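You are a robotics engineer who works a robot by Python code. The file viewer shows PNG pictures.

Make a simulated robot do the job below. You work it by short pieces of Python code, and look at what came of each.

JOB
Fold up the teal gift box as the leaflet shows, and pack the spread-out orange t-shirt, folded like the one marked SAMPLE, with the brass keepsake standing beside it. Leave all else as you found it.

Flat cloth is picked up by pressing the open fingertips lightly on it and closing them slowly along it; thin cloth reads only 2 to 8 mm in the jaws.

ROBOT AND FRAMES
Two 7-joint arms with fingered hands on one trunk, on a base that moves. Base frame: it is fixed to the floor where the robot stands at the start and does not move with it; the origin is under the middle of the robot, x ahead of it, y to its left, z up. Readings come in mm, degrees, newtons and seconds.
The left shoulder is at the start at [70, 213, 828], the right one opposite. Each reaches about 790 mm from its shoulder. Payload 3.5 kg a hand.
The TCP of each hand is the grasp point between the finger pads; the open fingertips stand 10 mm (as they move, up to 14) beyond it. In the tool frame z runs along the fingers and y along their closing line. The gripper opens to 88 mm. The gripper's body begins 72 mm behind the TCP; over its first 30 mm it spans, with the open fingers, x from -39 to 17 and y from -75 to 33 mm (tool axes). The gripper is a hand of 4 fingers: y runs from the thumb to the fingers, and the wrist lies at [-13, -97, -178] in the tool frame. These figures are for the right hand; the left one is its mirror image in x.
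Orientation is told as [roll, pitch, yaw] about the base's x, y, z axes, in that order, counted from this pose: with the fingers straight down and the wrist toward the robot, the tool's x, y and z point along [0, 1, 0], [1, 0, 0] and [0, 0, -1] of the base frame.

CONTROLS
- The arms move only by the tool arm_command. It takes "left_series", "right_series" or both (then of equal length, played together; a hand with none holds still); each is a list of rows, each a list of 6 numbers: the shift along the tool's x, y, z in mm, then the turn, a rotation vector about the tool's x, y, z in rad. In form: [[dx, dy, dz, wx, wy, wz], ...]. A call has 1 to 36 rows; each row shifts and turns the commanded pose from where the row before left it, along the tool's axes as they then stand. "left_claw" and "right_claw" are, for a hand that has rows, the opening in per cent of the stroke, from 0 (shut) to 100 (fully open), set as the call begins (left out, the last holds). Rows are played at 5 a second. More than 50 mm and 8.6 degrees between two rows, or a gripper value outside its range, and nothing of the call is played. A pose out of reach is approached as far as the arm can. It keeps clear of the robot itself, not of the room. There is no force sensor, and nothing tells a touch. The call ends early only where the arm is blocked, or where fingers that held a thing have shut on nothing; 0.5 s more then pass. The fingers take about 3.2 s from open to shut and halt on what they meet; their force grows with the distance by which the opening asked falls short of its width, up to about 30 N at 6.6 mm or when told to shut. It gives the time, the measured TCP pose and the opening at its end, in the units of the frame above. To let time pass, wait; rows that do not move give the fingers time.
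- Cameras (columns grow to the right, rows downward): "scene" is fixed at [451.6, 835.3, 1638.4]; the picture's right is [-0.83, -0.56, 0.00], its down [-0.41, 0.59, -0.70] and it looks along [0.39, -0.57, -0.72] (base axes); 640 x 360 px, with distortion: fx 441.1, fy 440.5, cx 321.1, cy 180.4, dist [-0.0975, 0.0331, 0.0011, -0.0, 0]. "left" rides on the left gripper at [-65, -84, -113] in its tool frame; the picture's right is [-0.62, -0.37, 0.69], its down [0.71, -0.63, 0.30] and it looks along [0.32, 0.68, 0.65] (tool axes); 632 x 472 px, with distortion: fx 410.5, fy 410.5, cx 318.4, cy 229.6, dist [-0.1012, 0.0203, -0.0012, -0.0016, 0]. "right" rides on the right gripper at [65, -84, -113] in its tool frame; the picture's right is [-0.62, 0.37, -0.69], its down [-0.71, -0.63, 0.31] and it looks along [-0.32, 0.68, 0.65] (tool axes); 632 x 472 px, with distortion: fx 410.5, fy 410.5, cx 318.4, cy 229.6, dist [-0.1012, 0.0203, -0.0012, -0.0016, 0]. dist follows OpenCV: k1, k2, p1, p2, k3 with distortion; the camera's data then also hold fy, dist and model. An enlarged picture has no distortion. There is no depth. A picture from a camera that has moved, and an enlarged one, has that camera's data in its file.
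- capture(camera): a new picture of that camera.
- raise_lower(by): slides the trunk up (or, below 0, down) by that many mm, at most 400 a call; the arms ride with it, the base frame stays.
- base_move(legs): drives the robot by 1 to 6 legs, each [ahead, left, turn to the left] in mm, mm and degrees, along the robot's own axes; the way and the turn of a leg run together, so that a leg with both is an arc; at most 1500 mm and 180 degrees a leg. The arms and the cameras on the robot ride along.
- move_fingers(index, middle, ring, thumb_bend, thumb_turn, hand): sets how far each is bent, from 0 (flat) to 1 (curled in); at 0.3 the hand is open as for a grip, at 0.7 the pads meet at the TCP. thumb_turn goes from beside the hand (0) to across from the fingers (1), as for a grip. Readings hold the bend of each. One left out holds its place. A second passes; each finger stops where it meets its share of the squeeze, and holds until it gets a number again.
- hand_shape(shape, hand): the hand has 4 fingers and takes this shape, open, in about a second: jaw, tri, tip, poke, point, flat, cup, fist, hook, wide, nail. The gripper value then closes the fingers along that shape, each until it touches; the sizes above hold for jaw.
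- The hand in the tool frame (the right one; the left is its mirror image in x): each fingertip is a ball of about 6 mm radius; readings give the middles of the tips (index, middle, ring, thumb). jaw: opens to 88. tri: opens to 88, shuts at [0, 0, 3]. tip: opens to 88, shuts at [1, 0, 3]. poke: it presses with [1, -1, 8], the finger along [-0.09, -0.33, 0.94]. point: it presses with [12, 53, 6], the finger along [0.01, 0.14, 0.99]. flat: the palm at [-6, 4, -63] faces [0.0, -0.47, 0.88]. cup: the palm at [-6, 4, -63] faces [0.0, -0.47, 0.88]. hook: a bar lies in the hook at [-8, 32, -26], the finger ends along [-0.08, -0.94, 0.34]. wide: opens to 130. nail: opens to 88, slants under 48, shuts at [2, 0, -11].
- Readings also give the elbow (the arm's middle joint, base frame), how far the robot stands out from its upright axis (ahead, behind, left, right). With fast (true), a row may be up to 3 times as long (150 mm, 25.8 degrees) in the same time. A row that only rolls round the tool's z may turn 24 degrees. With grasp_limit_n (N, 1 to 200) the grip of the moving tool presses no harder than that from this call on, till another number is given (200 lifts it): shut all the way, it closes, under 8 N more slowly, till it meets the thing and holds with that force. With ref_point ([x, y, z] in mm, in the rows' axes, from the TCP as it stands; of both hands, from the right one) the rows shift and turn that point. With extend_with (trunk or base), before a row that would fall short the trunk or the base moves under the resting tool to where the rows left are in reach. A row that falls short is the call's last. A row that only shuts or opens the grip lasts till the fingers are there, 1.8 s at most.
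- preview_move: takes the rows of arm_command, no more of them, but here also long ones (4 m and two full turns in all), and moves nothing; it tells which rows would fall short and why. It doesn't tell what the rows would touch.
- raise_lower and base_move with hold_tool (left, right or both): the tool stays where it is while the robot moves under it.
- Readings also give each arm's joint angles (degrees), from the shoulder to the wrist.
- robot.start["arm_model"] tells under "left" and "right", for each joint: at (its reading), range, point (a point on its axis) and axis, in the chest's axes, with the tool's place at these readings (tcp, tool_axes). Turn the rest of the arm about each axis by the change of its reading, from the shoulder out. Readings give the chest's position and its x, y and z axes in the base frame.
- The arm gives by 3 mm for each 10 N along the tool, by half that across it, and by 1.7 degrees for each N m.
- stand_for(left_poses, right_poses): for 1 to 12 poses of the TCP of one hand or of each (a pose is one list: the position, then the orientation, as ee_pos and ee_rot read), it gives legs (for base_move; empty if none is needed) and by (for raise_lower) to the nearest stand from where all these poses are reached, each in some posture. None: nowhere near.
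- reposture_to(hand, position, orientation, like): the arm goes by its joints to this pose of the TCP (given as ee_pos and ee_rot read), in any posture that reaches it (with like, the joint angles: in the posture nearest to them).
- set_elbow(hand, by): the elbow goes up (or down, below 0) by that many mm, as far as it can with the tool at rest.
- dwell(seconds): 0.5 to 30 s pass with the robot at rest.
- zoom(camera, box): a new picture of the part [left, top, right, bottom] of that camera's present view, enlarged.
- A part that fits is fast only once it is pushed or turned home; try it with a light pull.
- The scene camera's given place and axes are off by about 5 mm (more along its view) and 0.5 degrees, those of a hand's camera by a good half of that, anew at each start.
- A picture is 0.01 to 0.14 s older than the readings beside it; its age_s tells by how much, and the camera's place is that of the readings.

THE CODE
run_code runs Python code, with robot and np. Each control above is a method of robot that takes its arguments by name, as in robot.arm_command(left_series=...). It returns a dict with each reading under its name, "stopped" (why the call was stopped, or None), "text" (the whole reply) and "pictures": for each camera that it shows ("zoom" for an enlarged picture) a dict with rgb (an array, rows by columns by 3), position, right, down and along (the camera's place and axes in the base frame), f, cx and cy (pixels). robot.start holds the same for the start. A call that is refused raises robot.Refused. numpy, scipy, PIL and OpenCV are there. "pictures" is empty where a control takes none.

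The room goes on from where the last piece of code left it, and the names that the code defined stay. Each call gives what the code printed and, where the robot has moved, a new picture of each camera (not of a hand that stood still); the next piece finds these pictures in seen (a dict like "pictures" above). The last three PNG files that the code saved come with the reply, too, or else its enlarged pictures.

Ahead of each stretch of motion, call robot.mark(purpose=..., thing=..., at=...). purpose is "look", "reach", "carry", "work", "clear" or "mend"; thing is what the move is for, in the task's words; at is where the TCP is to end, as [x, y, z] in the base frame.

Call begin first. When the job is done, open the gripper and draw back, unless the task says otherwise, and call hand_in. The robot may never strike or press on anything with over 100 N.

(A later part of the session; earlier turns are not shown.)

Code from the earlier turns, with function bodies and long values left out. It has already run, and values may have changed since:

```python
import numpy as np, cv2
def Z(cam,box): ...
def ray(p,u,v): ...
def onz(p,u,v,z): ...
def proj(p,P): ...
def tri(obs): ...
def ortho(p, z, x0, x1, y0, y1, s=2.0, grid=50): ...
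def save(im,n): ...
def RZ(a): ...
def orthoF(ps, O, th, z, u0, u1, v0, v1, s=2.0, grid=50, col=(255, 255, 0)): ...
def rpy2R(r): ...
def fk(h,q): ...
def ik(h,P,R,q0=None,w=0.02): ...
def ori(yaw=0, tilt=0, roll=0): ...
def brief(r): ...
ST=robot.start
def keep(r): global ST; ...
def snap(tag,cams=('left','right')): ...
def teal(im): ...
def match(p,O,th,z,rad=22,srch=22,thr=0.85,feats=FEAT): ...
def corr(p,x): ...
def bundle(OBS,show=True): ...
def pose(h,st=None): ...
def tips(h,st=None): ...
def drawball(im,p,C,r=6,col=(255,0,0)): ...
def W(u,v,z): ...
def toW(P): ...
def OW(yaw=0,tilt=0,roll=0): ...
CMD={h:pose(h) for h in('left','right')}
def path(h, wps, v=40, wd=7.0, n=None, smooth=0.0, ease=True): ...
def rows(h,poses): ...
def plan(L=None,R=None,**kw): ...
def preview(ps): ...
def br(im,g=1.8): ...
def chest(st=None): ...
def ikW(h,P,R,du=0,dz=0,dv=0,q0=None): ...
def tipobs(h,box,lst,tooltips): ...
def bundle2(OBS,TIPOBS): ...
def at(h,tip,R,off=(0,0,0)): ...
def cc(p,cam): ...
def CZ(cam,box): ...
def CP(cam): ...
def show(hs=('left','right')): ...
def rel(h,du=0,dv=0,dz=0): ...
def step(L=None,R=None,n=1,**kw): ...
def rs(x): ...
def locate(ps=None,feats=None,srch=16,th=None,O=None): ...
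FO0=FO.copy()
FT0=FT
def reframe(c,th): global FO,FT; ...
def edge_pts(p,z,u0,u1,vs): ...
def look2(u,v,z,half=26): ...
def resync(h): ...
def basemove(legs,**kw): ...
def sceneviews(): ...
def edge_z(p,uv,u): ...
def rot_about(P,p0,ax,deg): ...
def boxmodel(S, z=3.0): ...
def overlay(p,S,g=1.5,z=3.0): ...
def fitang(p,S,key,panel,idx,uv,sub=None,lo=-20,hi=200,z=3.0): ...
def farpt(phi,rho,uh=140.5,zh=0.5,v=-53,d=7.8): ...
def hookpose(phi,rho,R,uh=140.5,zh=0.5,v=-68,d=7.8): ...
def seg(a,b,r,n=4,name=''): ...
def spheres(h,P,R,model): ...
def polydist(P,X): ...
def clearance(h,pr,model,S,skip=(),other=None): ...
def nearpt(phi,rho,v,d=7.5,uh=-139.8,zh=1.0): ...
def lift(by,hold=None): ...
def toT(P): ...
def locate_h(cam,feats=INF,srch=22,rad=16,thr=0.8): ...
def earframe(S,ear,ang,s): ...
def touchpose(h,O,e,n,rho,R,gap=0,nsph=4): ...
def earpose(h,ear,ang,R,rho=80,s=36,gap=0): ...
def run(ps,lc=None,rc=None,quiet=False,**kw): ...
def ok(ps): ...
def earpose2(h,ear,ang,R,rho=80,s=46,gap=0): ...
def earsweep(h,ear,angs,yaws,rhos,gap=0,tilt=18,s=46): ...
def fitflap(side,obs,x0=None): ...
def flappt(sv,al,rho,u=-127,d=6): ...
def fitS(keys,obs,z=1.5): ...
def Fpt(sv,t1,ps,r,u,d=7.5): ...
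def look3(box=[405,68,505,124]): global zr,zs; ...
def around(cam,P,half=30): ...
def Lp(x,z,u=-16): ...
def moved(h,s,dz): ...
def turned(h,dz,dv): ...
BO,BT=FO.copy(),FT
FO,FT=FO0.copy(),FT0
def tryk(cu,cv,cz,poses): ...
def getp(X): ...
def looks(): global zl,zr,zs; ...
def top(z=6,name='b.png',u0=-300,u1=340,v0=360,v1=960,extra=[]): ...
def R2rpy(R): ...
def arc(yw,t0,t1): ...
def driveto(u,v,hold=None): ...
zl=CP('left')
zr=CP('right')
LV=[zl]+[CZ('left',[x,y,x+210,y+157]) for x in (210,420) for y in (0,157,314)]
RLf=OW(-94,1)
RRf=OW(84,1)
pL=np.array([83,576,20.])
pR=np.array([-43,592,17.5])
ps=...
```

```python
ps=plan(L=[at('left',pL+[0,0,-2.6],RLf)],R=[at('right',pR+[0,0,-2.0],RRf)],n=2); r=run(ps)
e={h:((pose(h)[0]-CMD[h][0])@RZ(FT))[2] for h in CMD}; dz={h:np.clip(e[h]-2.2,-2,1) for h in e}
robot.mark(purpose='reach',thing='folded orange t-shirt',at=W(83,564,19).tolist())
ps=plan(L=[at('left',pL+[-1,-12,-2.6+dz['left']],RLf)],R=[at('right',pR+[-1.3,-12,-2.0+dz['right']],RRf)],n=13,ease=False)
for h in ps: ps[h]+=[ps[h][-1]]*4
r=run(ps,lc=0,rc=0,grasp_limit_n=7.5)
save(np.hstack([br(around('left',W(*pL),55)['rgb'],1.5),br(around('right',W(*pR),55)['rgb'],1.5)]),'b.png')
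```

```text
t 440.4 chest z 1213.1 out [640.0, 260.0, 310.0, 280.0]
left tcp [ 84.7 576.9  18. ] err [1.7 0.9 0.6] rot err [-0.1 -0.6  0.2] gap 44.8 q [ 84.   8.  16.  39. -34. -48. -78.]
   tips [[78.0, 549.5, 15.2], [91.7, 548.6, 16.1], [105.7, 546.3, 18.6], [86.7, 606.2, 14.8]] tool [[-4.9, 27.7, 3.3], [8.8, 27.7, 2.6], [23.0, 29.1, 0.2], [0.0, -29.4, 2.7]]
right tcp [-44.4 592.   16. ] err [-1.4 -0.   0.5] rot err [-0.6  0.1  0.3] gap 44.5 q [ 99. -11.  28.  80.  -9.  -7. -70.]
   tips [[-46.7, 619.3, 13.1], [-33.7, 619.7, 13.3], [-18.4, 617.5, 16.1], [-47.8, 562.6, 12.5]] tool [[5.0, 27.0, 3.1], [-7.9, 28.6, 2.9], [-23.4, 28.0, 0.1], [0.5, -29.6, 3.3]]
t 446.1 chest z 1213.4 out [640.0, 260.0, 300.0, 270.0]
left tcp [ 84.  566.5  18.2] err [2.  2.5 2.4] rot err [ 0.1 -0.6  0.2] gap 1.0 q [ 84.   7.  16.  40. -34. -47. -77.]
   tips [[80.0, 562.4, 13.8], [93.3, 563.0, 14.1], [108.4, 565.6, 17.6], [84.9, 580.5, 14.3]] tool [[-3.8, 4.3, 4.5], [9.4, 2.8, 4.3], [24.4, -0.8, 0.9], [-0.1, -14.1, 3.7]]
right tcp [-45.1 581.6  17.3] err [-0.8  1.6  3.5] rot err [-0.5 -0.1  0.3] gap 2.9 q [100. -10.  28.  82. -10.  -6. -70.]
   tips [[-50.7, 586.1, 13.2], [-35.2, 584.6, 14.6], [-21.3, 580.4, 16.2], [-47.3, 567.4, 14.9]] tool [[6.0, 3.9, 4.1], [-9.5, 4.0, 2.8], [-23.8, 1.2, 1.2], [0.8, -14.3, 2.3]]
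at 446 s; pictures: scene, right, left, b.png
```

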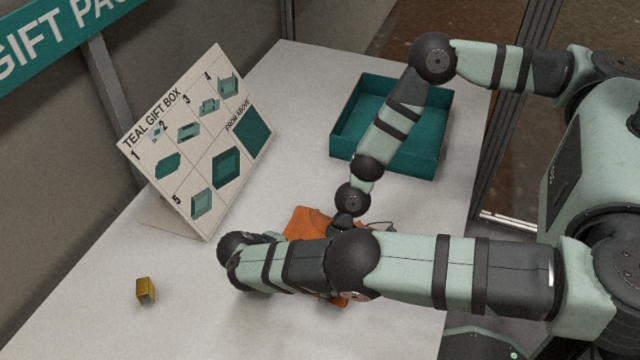

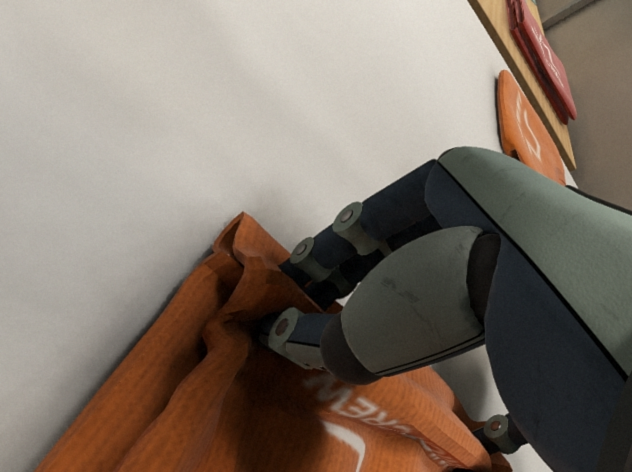

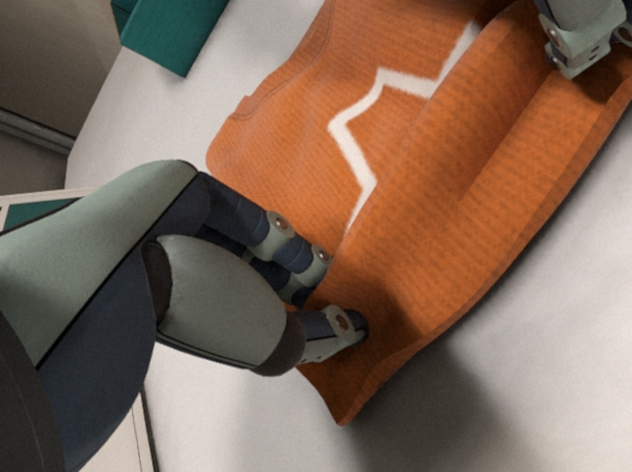

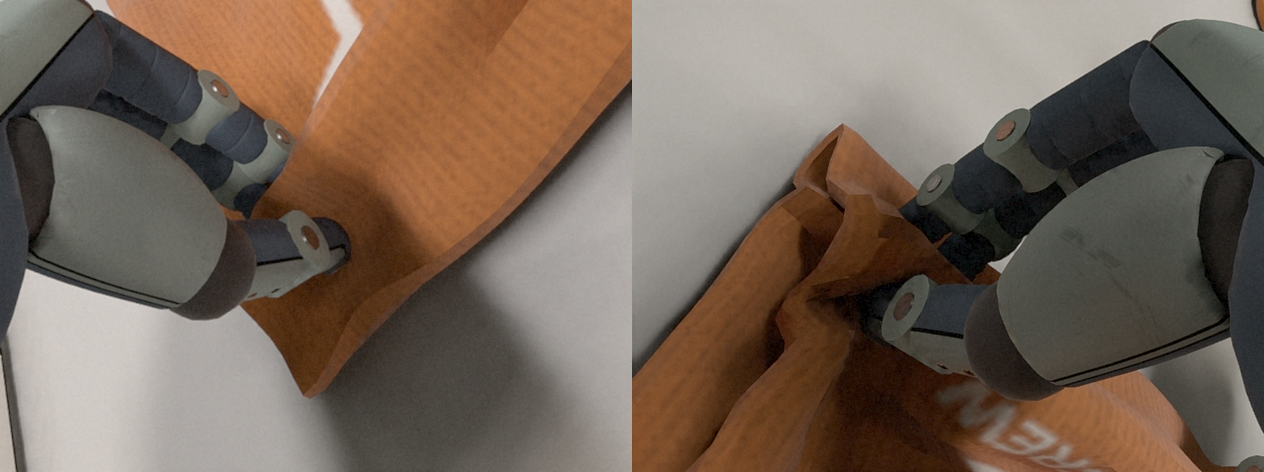

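```python
c,A=chest(); cT=toW(c)
for cz in(1213,1270):
    print(cz); tryk(cT[0],cT[1],cz,[('left',(51,430,310),OW(-90,0)),('right',(-78,430,310),OW(90,0)),('left',(51,410,205),OW(-90,0)),('right',(-78,410,205),OW(90,0)),('left',(58,610,25),OW(-90,0)),('right',(-71,610,25),OW(90,0))])
robot.mark(purpose='carry',thing='folded orange t-shirt',at=(BO+RZ(FT0)@[88,85,25]).tolist())
ps=plan(L=[at('left',(82,563,28),RLf),at('left',(79,548,75),OW(-93,0)),at('left',(72,520,130),OW(-92,0))],R=[at('right',(-45.5,578,26),RRf),at('right',(-49,560,74),OW(86,0)),at('right',(-57,526,130),OW(88,0))],v=[4,12,14],smooth=0.6)
if ok(ps): r=run(ps,grasp_limit_n=20)
zs=CZ('scene',[220,160,420,330]); save(br(zs['rgb'],1.2),'a.png')
```

```text
1213
   left (51, 430, 310) [129.  -4.  19.  67. -36. -47. -46.] 0.0 elbow [-173.  658.  574.]
   right (-78, 430, 310) [154.  14.  19. 114. -19. -36. -67.] 0.0 elbow [-265.  198.  657.]
   left (51, 410, 205) [118. -10.  14.  66. -34. -36. -51.] 0.0 elbow [-150.  632.  523.]
   right (-78, 410, 205) [140.  13.  13. 117. -20. -23. -80.] 0.0 elbow [-211.  202.  615.]
   left (58, 610, 25) [ 92.   8.  -1.  54. -47. -34. -69.] 0.0 elbow [-126.  731.  393.]
   right (-71, 610, 25) [104. -21.  19.  81. -21.  -6. -62.] 0.0 elbow [-147.  377.  450.]
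1270
   left (51, 430, 310) [124.  -6.  16.  69. -35. -40. -50.] 0.0 elbow [-161.  650.  610.]
   right (-78, 430, 310) [146.  13.  18. 116. -18. -27. -73.] 0.0 elbow [-234.  204.  694.]
   left (51, 410, 205) [111. -11.  12.  63. -35. -32. -54.] 0.0 elbow [-139.  624.  543.]
   right (-78, 410, 205) [131.  10.  11. 114. -23. -16. -84.] 0.0 elbow [-178.  214.  636.]
   left (58, 610, 25) [ 79.  10.   6.  38. -43. -39. -72.] 0.0 elbow [-138.  734.  383.]
   right (-71, 610, 25) [ 92. -21.  16.  71. -19.  -7. -66.] 0.0 elbow [-144.  376.  451.]
t 449.8 chest z 1213.6 out [630.0, 260.0, 280.0, 270.0]
left tcp [ 72.5 520.5 130.9] err [0.5 0.5 0.9] rot err [ 0.1 -0.2 -0.1] gap 0.0 q [108.   4.  14.  66. -30. -40. -71.]
   tips [[67.4, 518.0, 126.7], [79.5, 517.4, 126.8], [96.9, 520.4, 130.1], [71.3, 533.3, 128.0]] tool [[-5.0, 2.7, 4.2], [7.1, 2.8, 4.1], [24.4, -0.8, 0.9], [-1.6, -12.8, 2.9]]
right tcp [-57.3 527.1 131. ] err [-0.3  1.1  1. ] rot err [-0.3  0.3  0.1] gap 0.0 q [122.  -0.  28. 102. -12. -12. -70.]
   tips [[-62.4, 529.8, 127.1], [-49.4, 529.7, 127.5], [-33.7, 526.7, 130.2], [-57.2, 515.1, 126.9]] tool [[5.1, 2.5, 3.9], [-7.9, 2.9, 3.4], [-23.6, 0.4, 0.7], [-0.5, -12.0, 4.1]]
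at 450 s; pictures: scene, right, left, a.png
```

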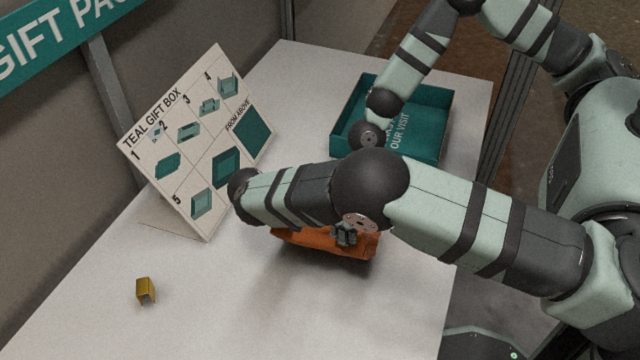

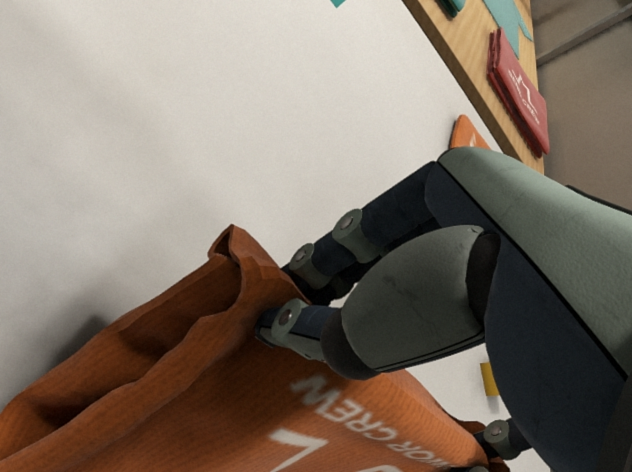

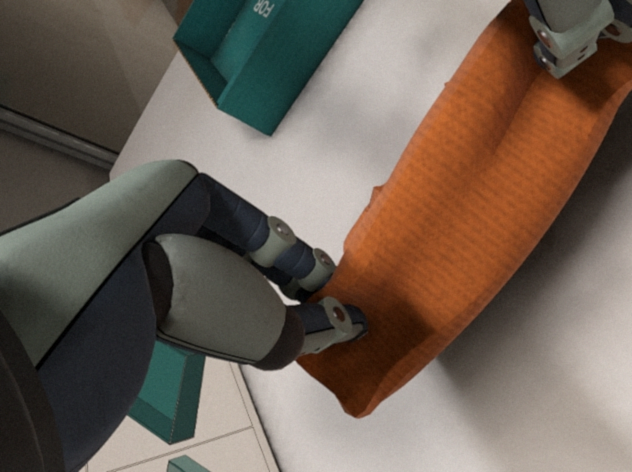

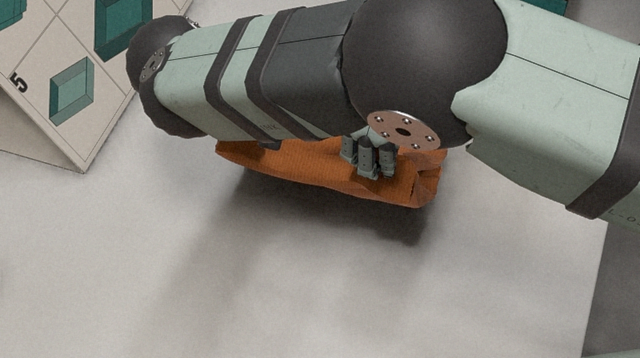

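```python
import inspect
show()
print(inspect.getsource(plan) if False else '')
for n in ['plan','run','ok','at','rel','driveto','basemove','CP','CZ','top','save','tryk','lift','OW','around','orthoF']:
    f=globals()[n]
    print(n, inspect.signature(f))
p=CP('scene'); save(p['rgb'],'s.png') if False else None
```

```text
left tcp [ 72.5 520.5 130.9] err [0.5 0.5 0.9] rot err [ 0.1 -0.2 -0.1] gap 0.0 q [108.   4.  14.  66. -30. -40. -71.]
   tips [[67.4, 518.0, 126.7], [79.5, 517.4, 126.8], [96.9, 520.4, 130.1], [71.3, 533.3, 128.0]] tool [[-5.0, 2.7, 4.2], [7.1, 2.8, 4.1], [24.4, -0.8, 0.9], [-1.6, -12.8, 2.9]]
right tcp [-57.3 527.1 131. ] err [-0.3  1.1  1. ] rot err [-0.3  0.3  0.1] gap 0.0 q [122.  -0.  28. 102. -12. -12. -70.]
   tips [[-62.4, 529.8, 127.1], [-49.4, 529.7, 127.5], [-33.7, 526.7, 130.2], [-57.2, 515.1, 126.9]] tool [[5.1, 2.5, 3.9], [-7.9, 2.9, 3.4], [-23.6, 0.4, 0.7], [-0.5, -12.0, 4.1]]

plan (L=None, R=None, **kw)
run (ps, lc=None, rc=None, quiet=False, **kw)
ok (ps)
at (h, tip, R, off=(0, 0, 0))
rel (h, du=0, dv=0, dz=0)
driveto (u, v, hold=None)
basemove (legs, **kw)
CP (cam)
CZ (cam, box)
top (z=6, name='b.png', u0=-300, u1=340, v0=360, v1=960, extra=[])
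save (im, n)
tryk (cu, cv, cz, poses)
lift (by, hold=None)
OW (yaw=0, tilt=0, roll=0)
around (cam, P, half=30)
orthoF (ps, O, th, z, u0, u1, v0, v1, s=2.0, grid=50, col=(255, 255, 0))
at 450 s; pictures: none, as the robot has not moved
```

```python
p=CP('scene'); save(p['rgb'],'s.png')
p=CP('left'); save(p['rgb'],'l.png')
p=CP('right'); save(p['rgb'],'r.png')
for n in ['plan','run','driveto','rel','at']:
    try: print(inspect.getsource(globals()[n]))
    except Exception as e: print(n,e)
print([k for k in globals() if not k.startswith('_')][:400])
print(ST.keys())
```

```text
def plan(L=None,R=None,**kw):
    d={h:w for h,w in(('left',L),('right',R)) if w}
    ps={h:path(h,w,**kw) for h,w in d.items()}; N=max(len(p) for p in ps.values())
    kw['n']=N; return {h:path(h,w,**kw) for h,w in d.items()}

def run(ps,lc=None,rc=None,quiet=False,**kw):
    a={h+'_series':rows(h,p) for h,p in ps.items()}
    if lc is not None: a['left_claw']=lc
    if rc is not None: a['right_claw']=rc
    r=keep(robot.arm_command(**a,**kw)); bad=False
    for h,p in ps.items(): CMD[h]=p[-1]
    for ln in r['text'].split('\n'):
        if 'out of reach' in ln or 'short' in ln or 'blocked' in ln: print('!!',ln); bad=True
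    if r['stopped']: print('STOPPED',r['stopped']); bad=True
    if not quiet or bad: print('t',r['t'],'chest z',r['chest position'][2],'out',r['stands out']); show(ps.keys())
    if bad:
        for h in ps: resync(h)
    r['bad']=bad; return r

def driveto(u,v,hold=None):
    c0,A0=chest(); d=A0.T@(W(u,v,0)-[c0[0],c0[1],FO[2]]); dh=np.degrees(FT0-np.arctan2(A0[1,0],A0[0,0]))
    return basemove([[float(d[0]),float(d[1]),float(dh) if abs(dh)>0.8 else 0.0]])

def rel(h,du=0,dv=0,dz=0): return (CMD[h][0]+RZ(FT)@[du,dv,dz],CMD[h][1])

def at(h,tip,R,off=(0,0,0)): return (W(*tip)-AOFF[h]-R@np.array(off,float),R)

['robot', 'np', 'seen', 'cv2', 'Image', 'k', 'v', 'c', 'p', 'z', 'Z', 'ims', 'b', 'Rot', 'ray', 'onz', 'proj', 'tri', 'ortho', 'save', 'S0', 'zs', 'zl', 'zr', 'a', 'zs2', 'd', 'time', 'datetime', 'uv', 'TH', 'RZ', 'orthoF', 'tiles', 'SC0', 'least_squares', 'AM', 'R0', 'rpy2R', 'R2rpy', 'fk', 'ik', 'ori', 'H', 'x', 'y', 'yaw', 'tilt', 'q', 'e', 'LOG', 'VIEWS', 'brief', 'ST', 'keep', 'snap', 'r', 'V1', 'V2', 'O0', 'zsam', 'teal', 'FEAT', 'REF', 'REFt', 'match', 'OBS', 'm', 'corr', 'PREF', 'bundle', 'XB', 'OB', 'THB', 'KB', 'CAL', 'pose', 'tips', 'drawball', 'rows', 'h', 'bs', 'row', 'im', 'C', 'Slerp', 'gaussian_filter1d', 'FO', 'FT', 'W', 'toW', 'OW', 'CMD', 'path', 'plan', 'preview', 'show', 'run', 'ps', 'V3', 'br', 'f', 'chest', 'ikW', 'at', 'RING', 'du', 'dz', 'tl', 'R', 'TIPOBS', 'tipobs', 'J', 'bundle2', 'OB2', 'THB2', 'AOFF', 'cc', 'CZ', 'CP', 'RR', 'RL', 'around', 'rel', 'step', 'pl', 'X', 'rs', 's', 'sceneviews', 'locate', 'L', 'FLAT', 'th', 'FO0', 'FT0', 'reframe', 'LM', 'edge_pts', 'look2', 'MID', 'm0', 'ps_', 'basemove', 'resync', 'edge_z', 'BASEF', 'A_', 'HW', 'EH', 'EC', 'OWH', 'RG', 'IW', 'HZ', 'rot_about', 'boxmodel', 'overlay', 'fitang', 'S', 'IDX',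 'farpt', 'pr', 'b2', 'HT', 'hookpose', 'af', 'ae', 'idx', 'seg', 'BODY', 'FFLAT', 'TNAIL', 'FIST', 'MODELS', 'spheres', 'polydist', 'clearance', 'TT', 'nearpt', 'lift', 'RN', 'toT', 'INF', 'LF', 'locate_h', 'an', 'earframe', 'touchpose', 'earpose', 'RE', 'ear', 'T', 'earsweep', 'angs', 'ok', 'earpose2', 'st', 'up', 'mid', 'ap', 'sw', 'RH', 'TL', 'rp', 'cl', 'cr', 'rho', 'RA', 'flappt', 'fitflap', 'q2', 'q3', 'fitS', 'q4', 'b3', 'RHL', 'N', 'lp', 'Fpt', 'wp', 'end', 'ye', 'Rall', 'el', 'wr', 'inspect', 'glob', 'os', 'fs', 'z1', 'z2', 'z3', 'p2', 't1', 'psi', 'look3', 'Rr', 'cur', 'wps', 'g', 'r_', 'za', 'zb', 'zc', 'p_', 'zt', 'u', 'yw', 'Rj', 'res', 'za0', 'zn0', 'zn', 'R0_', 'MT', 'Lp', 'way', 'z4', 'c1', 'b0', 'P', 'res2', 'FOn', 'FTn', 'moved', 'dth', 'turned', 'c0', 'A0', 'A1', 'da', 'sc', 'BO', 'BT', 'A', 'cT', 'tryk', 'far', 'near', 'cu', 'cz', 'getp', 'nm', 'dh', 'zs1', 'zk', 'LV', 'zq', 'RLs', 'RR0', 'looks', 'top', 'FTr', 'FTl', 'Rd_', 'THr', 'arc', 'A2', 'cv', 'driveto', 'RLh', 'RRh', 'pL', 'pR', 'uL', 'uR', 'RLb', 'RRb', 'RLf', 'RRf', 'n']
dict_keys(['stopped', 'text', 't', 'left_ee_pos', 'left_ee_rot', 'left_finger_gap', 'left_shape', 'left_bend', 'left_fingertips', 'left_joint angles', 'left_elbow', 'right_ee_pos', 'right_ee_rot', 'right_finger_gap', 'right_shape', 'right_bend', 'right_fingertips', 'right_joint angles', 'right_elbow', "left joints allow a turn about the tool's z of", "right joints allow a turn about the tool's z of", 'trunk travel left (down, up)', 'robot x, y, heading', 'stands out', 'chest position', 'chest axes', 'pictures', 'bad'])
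at 450 s; pictures: s.png, l.png, r.png
```

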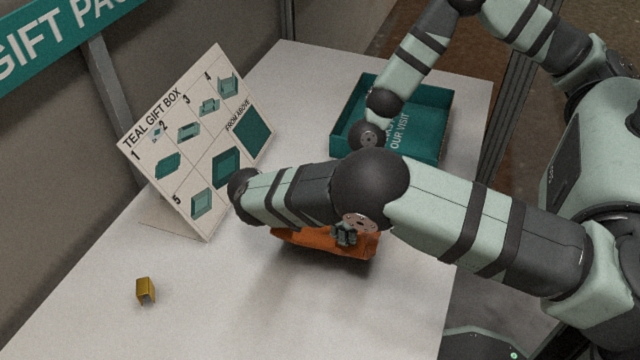

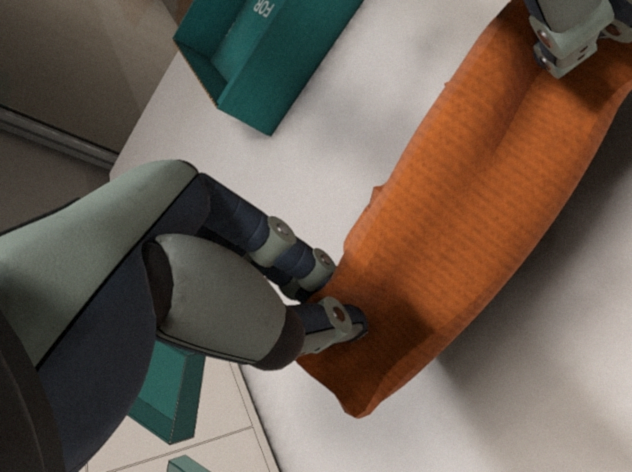

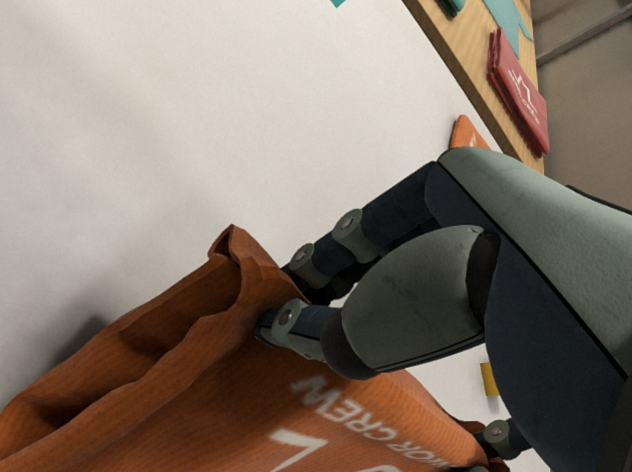

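```python
robot.mark(purpose='carry',thing='folded orange t-shirt',at=[float(x) for x in W(51,430,310)])
ps=plan(L=[at('left',(62,470,205),OW(-91,0)),at('left',(51,430,310),OW(-90,0))],R=[at('right',(-67,473,205),OW(89,0)),at('right',(-78,430,310),OW(90,0))],v=16)
print(len(ps['left']))
if ok(ps): r=run(ps)
```

```text
15
t 454.0 chest z 1213.5 out [600.0, 260.0, 270.0, 360.0]
left tcp [ 51.1 430.7 310.4] err [0.1 0.7 0.4] rot err [-0.1 -0.2  0.3] gap 0.0 q [130.  -1.  25.  71. -26. -47. -53.]
   tips [[46.1, 428.0, 306.2], [58.2, 427.9, 306.4], [75.5, 431.6, 309.6], [50.5, 442.6, 307.0]] tool [[-5.0, 2.7, 4.2], [7.1, 2.8, 4.1], [24.4, -0.8, 0.9], [-0.5, -11.9, 3.4]]
right tcp [-78.  432.4 311.7] err [0.  2.4 1.7] rot err [-0.3  0.2  0.1] gap 0.0 q [153.  18.  24. 114. -12. -36. -69.]
   tips [[-83.1, 434.9, 307.8], [-70.1, 435.3, 308.2], [-54.4, 432.9, 310.9], [-79.0, 419.4, 308.5]] tool [[5.1, 2.5, 3.9], [-7.9, 2.9, 3.4], [-23.6, 0.4, 0.7], [1.0, -13.0, 3.3]]
at 454 s; pictures: scene, right, left
```

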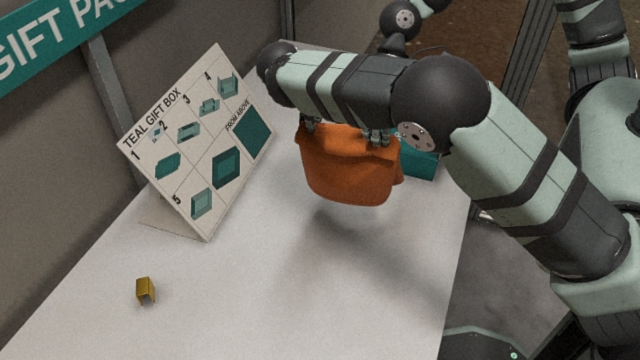

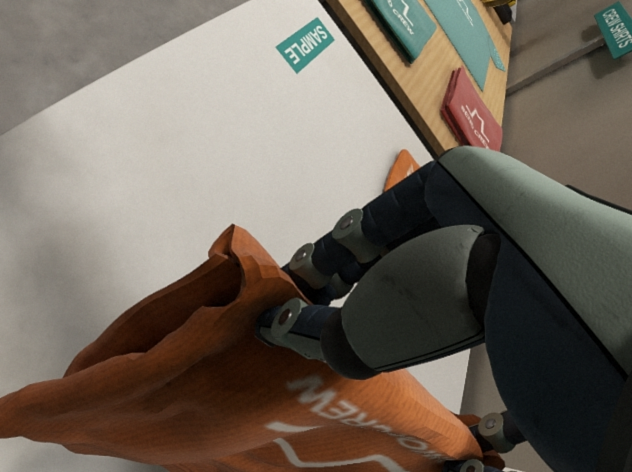

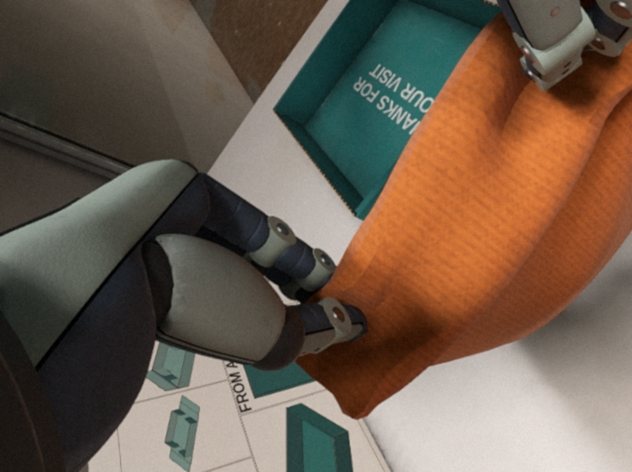

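```python
zz=CZ('scene',[270,100,430,230]); 
def onplaneV(p,px,v):
    o,d=ray(p,px) if len(np.shape(ray(p,px)))==2 else (np.array(p['position']),ray(p,px))
    o_=toW(o); d_=toW(o+d)-o_
    return o_+d_*(v-o_[1])/d_[1]
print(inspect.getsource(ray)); print(zz['rgb'].shape)
save(zz['rgb'],'z.png')
sc=CP('scene')
for px in [(360,206),(320,197),(385,200),(402,180),(302,165)]:
    print(px,[onplaneV(sc,px,v).round() for v in (410,440,470)])
```

```text
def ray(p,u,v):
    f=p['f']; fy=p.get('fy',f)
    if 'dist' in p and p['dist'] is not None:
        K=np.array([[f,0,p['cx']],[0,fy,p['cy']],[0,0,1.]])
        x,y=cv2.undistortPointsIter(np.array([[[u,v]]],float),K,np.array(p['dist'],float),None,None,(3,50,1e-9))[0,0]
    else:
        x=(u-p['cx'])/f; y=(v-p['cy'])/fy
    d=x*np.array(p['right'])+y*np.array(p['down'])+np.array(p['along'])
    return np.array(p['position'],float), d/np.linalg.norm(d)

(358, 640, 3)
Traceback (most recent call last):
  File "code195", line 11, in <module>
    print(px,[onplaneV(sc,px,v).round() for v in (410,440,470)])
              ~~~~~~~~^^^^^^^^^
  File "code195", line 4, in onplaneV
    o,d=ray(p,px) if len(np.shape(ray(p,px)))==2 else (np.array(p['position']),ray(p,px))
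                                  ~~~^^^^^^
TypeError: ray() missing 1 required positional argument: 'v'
at 454 s; pictures: z.png
```

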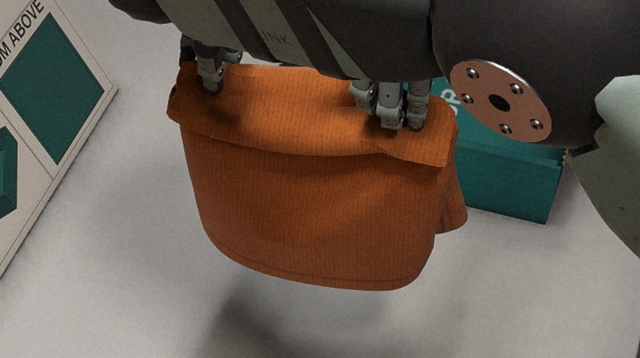

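```python
def onplane(p,px,k,val):
    o,d=ray(p,*px)
    o_=toW(o); d_=toW(o+d)-o_
    return o_+d_*(val-o_[k])/d_[k]
for px in [(360,206),(320,197),(385,200),(402,180),(302,165)]:
    print(px,[onplane(sc,px,1,v).round() for v in (350,380,410,440,470)])
rr=CP('right'); ll=CP('left')
for px in [(0,410),(65,378),(120,290),(232,226)]:
    print('R',px,[onplane(rr,px,0,u).round() for u in (-100,-115,-130)])
print(toW(np.array(rr['position'])),toW(np.array(ll['position'])))
```

```text
(360, 206) [array([-28., 350.,  29.]), array([-35., 380.,  65.]), array([-42., 410., 101.]), array([-50., 440., 137.]), array([-57., 470., 173.])]
(320, 197) [array([ 75., 350.,  20.]), array([ 63., 380.,  56.]), array([ 51., 410.,  93.]), array([ 39., 440., 129.]), array([ 27., 470., 165.])]
(385, 200) [array([-84., 350.,  74.]), array([-89., 380., 108.]), array([-94., 410., 142.]), array([-99., 440., 176.]), array([-103.,  470.,  210.])]
(402, 180) [array([-114.,  350.,  151.]), array([-117.,  380.,  182.]), array([-121.,  410.,  212.]), array([-124.,  440.,  243.]), array([-128.,  470.,  273.])]
(302, 165) [array([119., 350., 113.]), array([105., 380., 146.]), array([ 91., 410., 178.]), array([ 77., 440., 210.]), array([ 63., 470., 242.])]
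R (0, 410) [array([-100.,  367.,   46.]), array([-115.,  361.,  189.]), array([-130.,  354.,  332.])]
R (65, 378) [array([-100.,  389.,  174.]), array([-115.,  375.,  268.]), array([-130.,  360.,  363.])]
R (120, 290) [array([-100.,  475.,   92.]), array([-115.,  428.,  218.]), array([-130.,  381.,  343.])]
R (232, 226) [array([-100.,  477.,  253.]), array([-115.,  429.,  317.]), array([-130.,  381.,  382.])]
[-139.57853821  350.6040322   422.8586528 ] [-15.95922778 518.87669224 424.42578278]
at 454 s; pictures: none, as the robot has not moved
```

```python
c,A=chest(); cT=toW(c); print(cT)
for cz in (1213,):
    tryk(-485,-30,cz,[('left',(55,-70,230),OW(-90,0)),('right',(-74,-70,230),OW(90,0)),('left',(57,20,110),OW(-90,0)),('right',(-72,20,110),OW(90,0)),('left',(59,100,22),OW(-90,0)),('right',(-70,100,22),OW(90,0))])
```

```text
[-485.73753646  472.9386893   411.4       ]
   left (55, -70, 230) [122.  -6.  14.  69. -36. -38. -52.] 0.0 elbow [-153.  144.  541.]
   right (-74, -70, 230) [143.  11.  17. 115. -19. -24. -74.] 0.0 elbow [-218. -293.  625.]
   left (57, 20, 110) [108.  -0.   3.  68. -41. -31. -65.] 0.0 elbow [-128.  181.  475.]
   right (-72, 20, 110) [121.  -6.  20. 103. -22.  -9. -70.] 0.0 elbow [-153. -200.  539.]
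   left (59, 100, 22) [ 92.   8.  -1.  53. -47. -34. -69.] 0.0 elbow [-124.  223.  390.]
   right (-70, 100, 22) [104. -21.  17.  81. -22.  -6. -62.] 0.0 elbow [-146. -129.  449.]
at 454 s; pictures: none, as the robot has not moved
```

```python
robot.mark(purpose='carry',thing='folded orange t-shirt',at=[float(x) for x in W(51,-70,310)])
r=driveto(-485,-28); print(r['stands out']); show()
```

```text
stopped None chest in table frame [-484.8  -26.4  411.4] 0.05
[600.0, 260.0, 270.0, 360.0]
left tcp [ 51.5 -68.9 310.6] err [-0.4  0.6  0.6] rot err [ 0.  -0.2  0.4] gap 0.0 q [130.  -1.  25.  71. -26. -47. -53.]
   tips [[46.6, -71.7, 306.4], [58.7, -71.7, 306.6], [75.9, -68.0, 309.8], [51.0, -57.0, 307.2]] tool [[-5.0, 2.7, 4.2], [7.1, 2.8, 4.1], [24.4, -0.8, 0.9], [-0.5, -11.9, 3.4]]
right tcp [-77.3 -67.7 311.6] err [-0.2  1.8  1.6] rot err [-0.3  0.2  0.2] gap 0.0 q [153.  18.  24. 114. -12. -36. -69.]
   tips [[-82.4, -65.2, 307.7], [-69.4, -64.8, 308.1], [-53.7, -67.2, 310.8], [-78.3, -80.7, 308.4]] tool [[5.1, 2.5, 3.9], [-7.9, 2.9, 3.4], [-23.6, 0.4, 0.7], [1.0, -13.0, 3.3]]
at 458 s; pictures: scene, right, left
```

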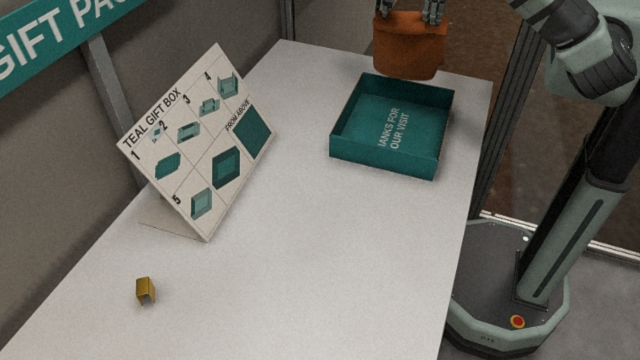

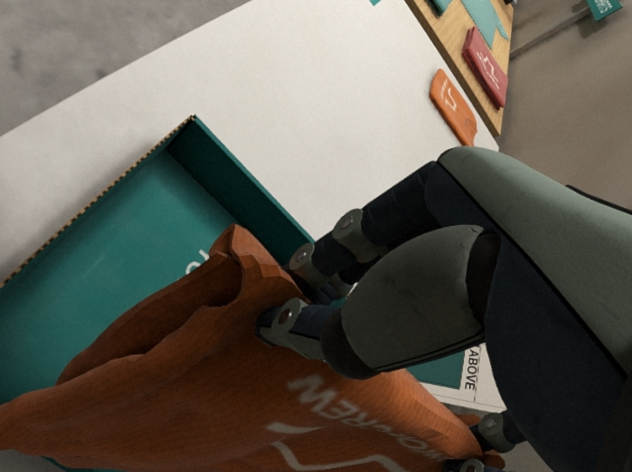

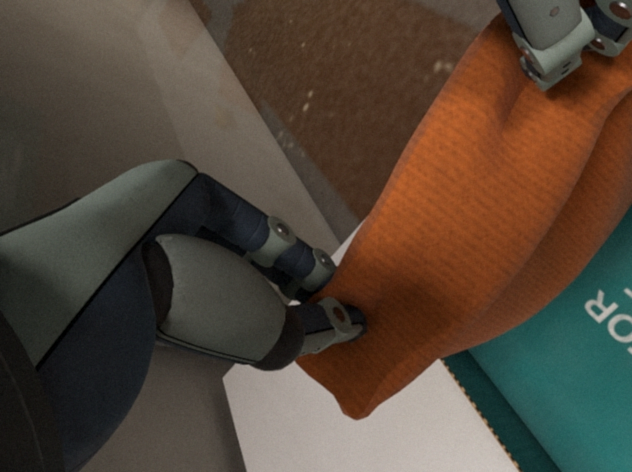

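```python
zz=CZ('scene',[340,0,480,110]); save(zz['rgb'],'z.png')
rr=CP('right'); ll=CP('left'); sc=CP('scene')
def drawbox(p,name,s=1):
    im=np.ascontiguousarray(p['rgb']).copy()
    for z,col in ((3,(255,255,0)),(74,(255,0,255))):
        pts=[(-168,-138),(108,-138),(108,172),(-168,172),(-168,-138)]
        for a,b in zip(pts[:-1],pts[1:]):
            for t in np.linspace(0,1,40):
                P=W(a[0]+(b[0]-a[0])*t,a[1]+(b[1]-a[1])*t,z)
                if (P-np.array(p['position']))@np.array(p['along'])<50: continue
                x=np.ravel(proj(p,P))
                if 0<=x[0]<im.shape[1] and 0<=x[1]<im.shape[0]: cv2.circle(im,(int(x[0]),int(x[1])),1,col,-1)
    save(im,name)
drawbox(rr,'r.png'); drawbox(ll,'l.png')
```

```text
at 460 s; pictures: z.png, r.png, l.png
```

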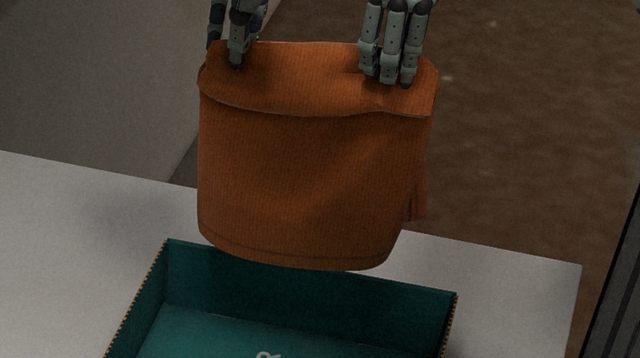

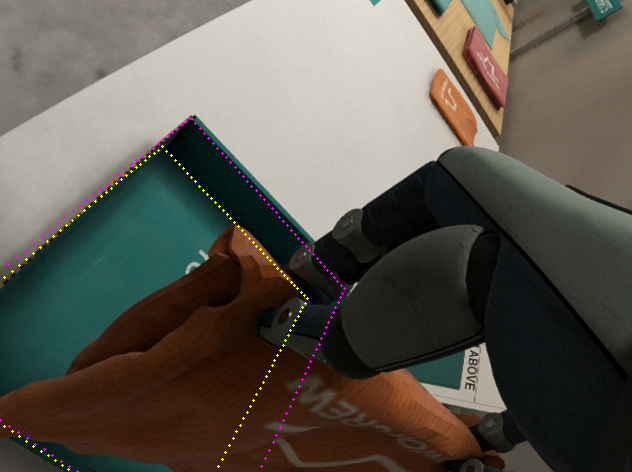

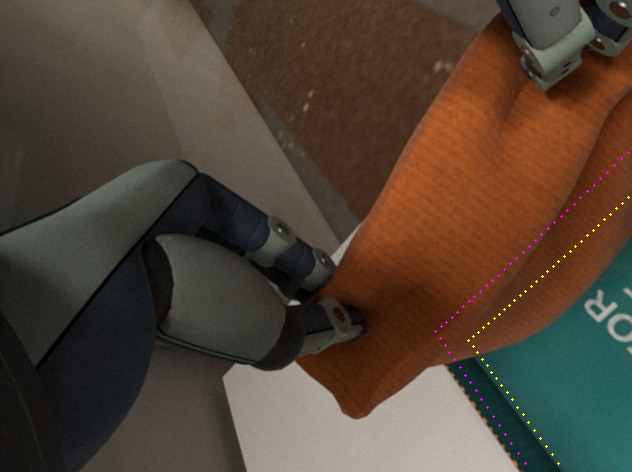

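```python
zz=CZ('scene',[400,20,470,90]); save(zz['rgb'],'z.png')
rr=CP('right'); save(br(rr['rgb']) if False else rr['rgb'],'r.png')
print(zz['rgb'].shape)
```

```text
(358, 640, 3)
at 460 s; pictures: z.png, r.png
```

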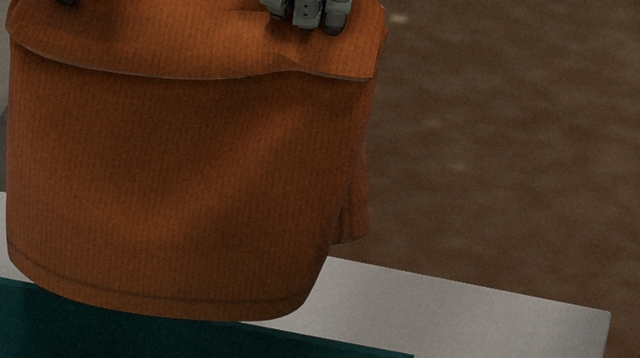

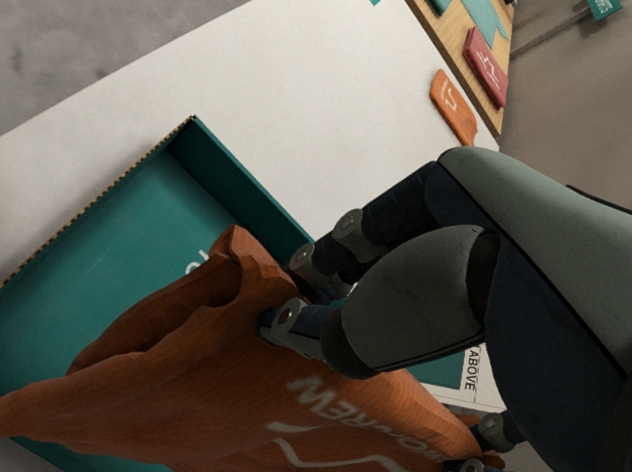

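```python
for a,b in [((366,232),(-8,412)),((366,232),(-15,405)),((303,305),(72,365)),((303,305),(80,350)),((376,76),(160,300)),((385,15),(232,226)),((376,76),(232,226))]:
    X,e=tri([(zz,*a),(rr,*b)]); print(a,b,toW(X).round(),e)
for px in [(240,320),(130,315),(10,262)]:
    print(px,[onplane(zz,px,1,v).round() for v in (-90,-70,-50,-30)])
```

```text
(366, 232) (-8, 412) [-116. -140.  154.] [2.7, 2.7]
(366, 232) (-15, 405) [-118. -139.  154.] [0.3, 0.3]
(303, 305) (72, 365) [-95. -94. 127.] [0.9, 0.9]
(303, 305) (80, 350) [-97. -85. 133.] [0.3, 0.3]
(376, 76) (160, 300) [-108.  -86.  275.] [0.4, 0.4]
(385, 15) (232, 226) [-111.  -68.  316.] [3.0, 3.0]
(376, 76) (232, 226) [-110.  -51.  293.] [1.4, 1.4]
(240, 320) [array([-62., -90., 111.]), array([-65., -70., 124.]), array([-67., -50., 137.]), array([-69., -30., 150.])]
(130, 315) [array([  2., -90.,  99.]), array([ -1., -70., 113.]), array([ -5., -50., 126.]), array([ -8., -30., 139.])]
(10, 262) [array([ 78., -90., 118.]), array([ 74., -70., 131.]), array([ 69., -50., 144.]), array([ 64., -30., 157.])]
at 460 s; pictures: none, as the robot has not moved
```

```python
robot.mark(purpose='carry',thing='folded orange t-shirt',at=[float(x) for x in W(60,112,22)])
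wl=[(55,-58,245),(57,-63,192),(58,-5,135)]
ps=plan(L=[at('left',w,OW(-90,0)) for w in wl],R=[at('right',(w[0]-129,w[1]-1.5,w[2]-1),OW(90,0)) for w in wl],v=[16,13,12],smooth=0.5)
print(len(ps['left']))
if ok(ps): r=run(ps)
zz=CZ('scene',[320,0,480,190]); save(zz['rgb'],'z.png')
```

```text
17
t 464.1 chest z 1213.5 out [610.0, 260.0, 270.0, 280.0]
left tcp [ 57.5  -2.8 135.6] err [-0.5  2.2  0.6] rot err [-0.2 -0.2  0.4] gap 0.0 q [112.   1.  13.  72. -30. -33. -68.]
   tips [[52.5, -5.6, 131.4], [64.6, -5.6, 131.6], [81.9, -1.8, 134.8], [56.9, 9.1, 132.2]] tool [[-5.0, 2.7, 4.2], [7.1, 2.8, 4.1], [24.4, -0.8, 0.9], [-0.5, -11.9, 3.4]]
right tcp [-71.8  -3.8 135. ] err [-0.8  2.7  1. ] rot err [-0.6  0.1  0. ] gap 0.0 q [124.   4.  25. 108. -13. -12. -76.]
   tips [[-76.9, -1.4, 131.1], [-63.9, -0.9, 131.5], [-48.2, -3.4, 134.2], [-72.8, -16.8, 131.8]] tool [[5.1, 2.5, 3.9], [-7.9, 2.9, 3.4], [-23.6, 0.4, 0.7], [1.0, -13.0, 3.3]]
at 464 s; pictures: scene, right, left, z.png
```

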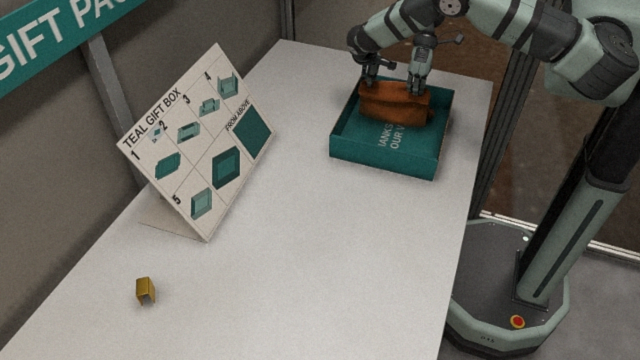

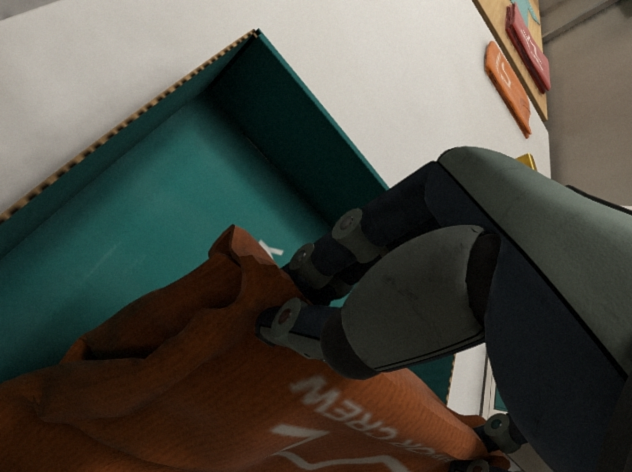

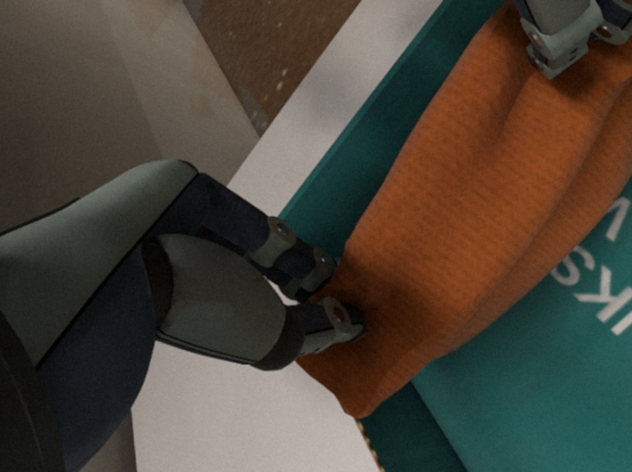

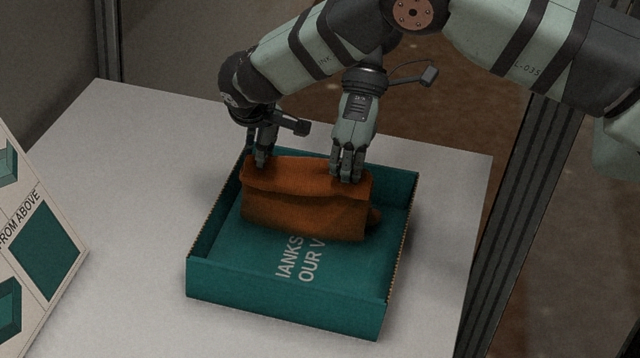

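```python
wl=[(59,85,55),(59,108,34),(59,109,26)]
ps=plan(L=[at('left',w,OW(-90,0)) for w in wl],R=[at('right',(w[0]-129,w[1]-1.5,w[2]-0.5),OW(90,0)) for w in wl],v=[14,10,6],smooth=0.5)
print(len(ps['left']))
if ok(ps): r=run(ps)
zz=CZ('scene',[320,50,480,190]); save(zz['rgb'],'z.png')
```

```text
15
t 468.2 chest z 1213.9 out [610.0, 260.0, 330.0, 280.0]
left tcp [ 58.5 111.3  26.5] err [-0.5  2.3  0.5] rot err [-0.4 -0.2  0.4] gap 0.0 q [ 94.  12.   7.  59. -36. -36. -79.]
   tips [[53.5, 108.5, 22.3], [65.6, 108.5, 22.5], [82.9, 112.3, 25.7], [57.9, 123.2, 23.0]] tool [[-5.0, 2.7, 4.2], [7.1, 2.8, 4.1], [24.4, -0.8, 0.9], [-0.5, -11.9, 3.4]]
right tcp [-70.6 108.3  26.2] err [-0.6  0.8  0.7] rot err [-0.3 -0.   0.1] gap 0.0 q [101. -13.  31.  83.  -7.  -8. -72.]
   tips [[-75.7, 110.7, 22.3], [-62.7, 111.2, 22.8], [-47.0, 108.7, 25.5], [-71.6, 95.2, 23.0]] tool [[5.1, 2.5, 3.9], [-7.9, 2.9, 3.4], [-23.6, 0.4, 0.7], [1.0, -13.0, 3.3]]
at 468 s; pictures: scene, right, left, z.png
```

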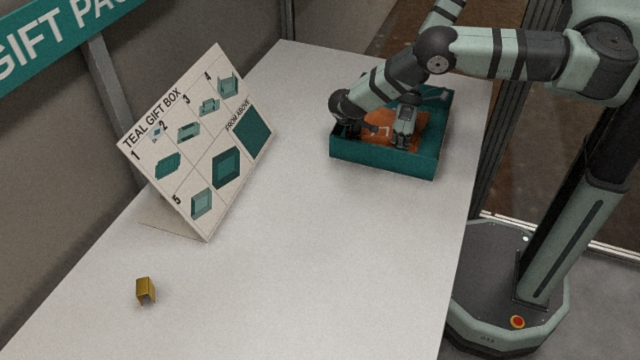

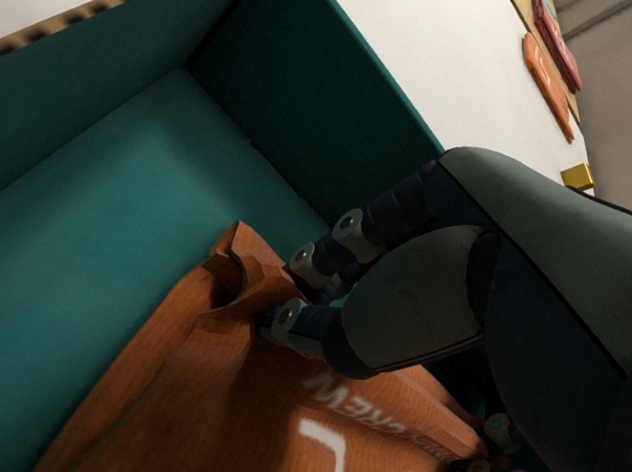

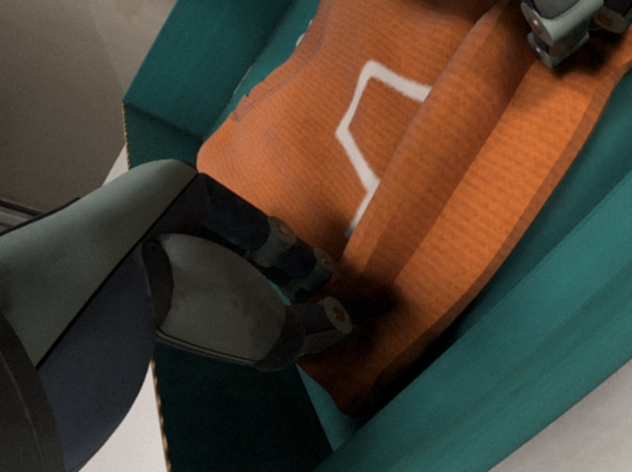

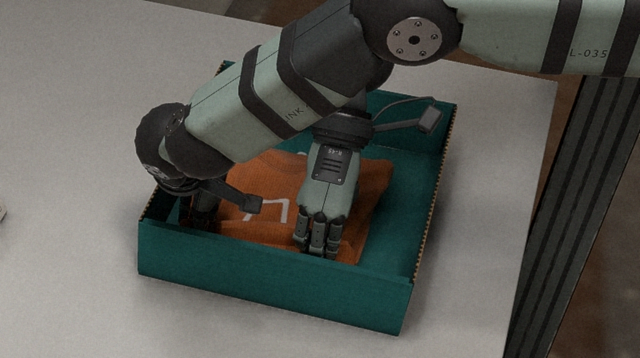

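```python
rr=CP('right'); ll=CP('left'); sc=CP('scene')
zz=CZ('scene',[330,70,470,170])
ims=[]
for p in (ll,rr,zz):
    im=orthoF([p],FO0[:2],FT0,15,-200,140,-170,200,1.6,grid=50)
    ims.append(np.array(im[0] if isinstance(im,(list,tuple)) else im))
print([i.shape for i in ims])
save(np.hstack(ims),'o.png')
for px in [(357,415),(440,335),(540,225),(600,130),(200,155),(240,105),(300,45),(300,360)]:
    print(px,[onplane(ll,px,2,z).round() for z in (10,20,30)])
for px in [(237,222),(205,265),(160,310),(45,455)]:
    print('R',px,[onplane(rr,px,2,z).round() for z in (10,20,30)])
```

```text
[(544, 592, 3), (544, 592, 3), (544, 592, 3)]
(357, 415) [array([ 82., 145.,  10.]), array([ 75., 149.,  20.]), array([ 68., 153.,  30.])]
(440, 335) [array([ 37., 142.,  10.]), array([ 34., 147.,  20.]), array([ 30., 151.,  30.])]
(540, 225) [array([-12., 137.,  10.]), array([-11., 142.,  20.]), array([-11., 147.,  30.])]
(600, 130) [array([-45., 128.,  10.]), array([-42., 134.,  20.]), array([-39., 139.,  30.])]
(200, 155) [array([ 119., -105.,   10.]), array([109., -82.,  20.]), array([100., -58.,  30.])]
(240, 105) [array([ 64., -96.,  10.]), array([ 58., -74.,  20.]), array([ 53., -51.,  30.])]
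(300, 45) [array([  0., -73.,  10.]), array([ -0., -52.,  20.]), array([ -1., -31.,  30.])]
(300, 360) [array([ 98., 109.,  10.]), array([ 90., 116.,  20.]), array([ 82., 123.,  30.])]
R (237, 222) [array([-102.,  125.,   10.]), array([-105.,  117.,   20.]), array([-107.,  110.,   30.])]
R (205, 265) [array([-101.,  101.,   10.]), array([-104.,   96.,   20.]), array([-106.,   90.,   30.])]
R (160, 310) [array([-104.,   78.,   10.]), array([-106.,   74.,   20.]), array([-108.,   70.,   30.])]
R (45, 455) [array([-103.,   30.,   10.]), array([-106.,   29.,   20.]), array([-108.,   29.,   30.])]
at 468 s; pictures: o.png
```

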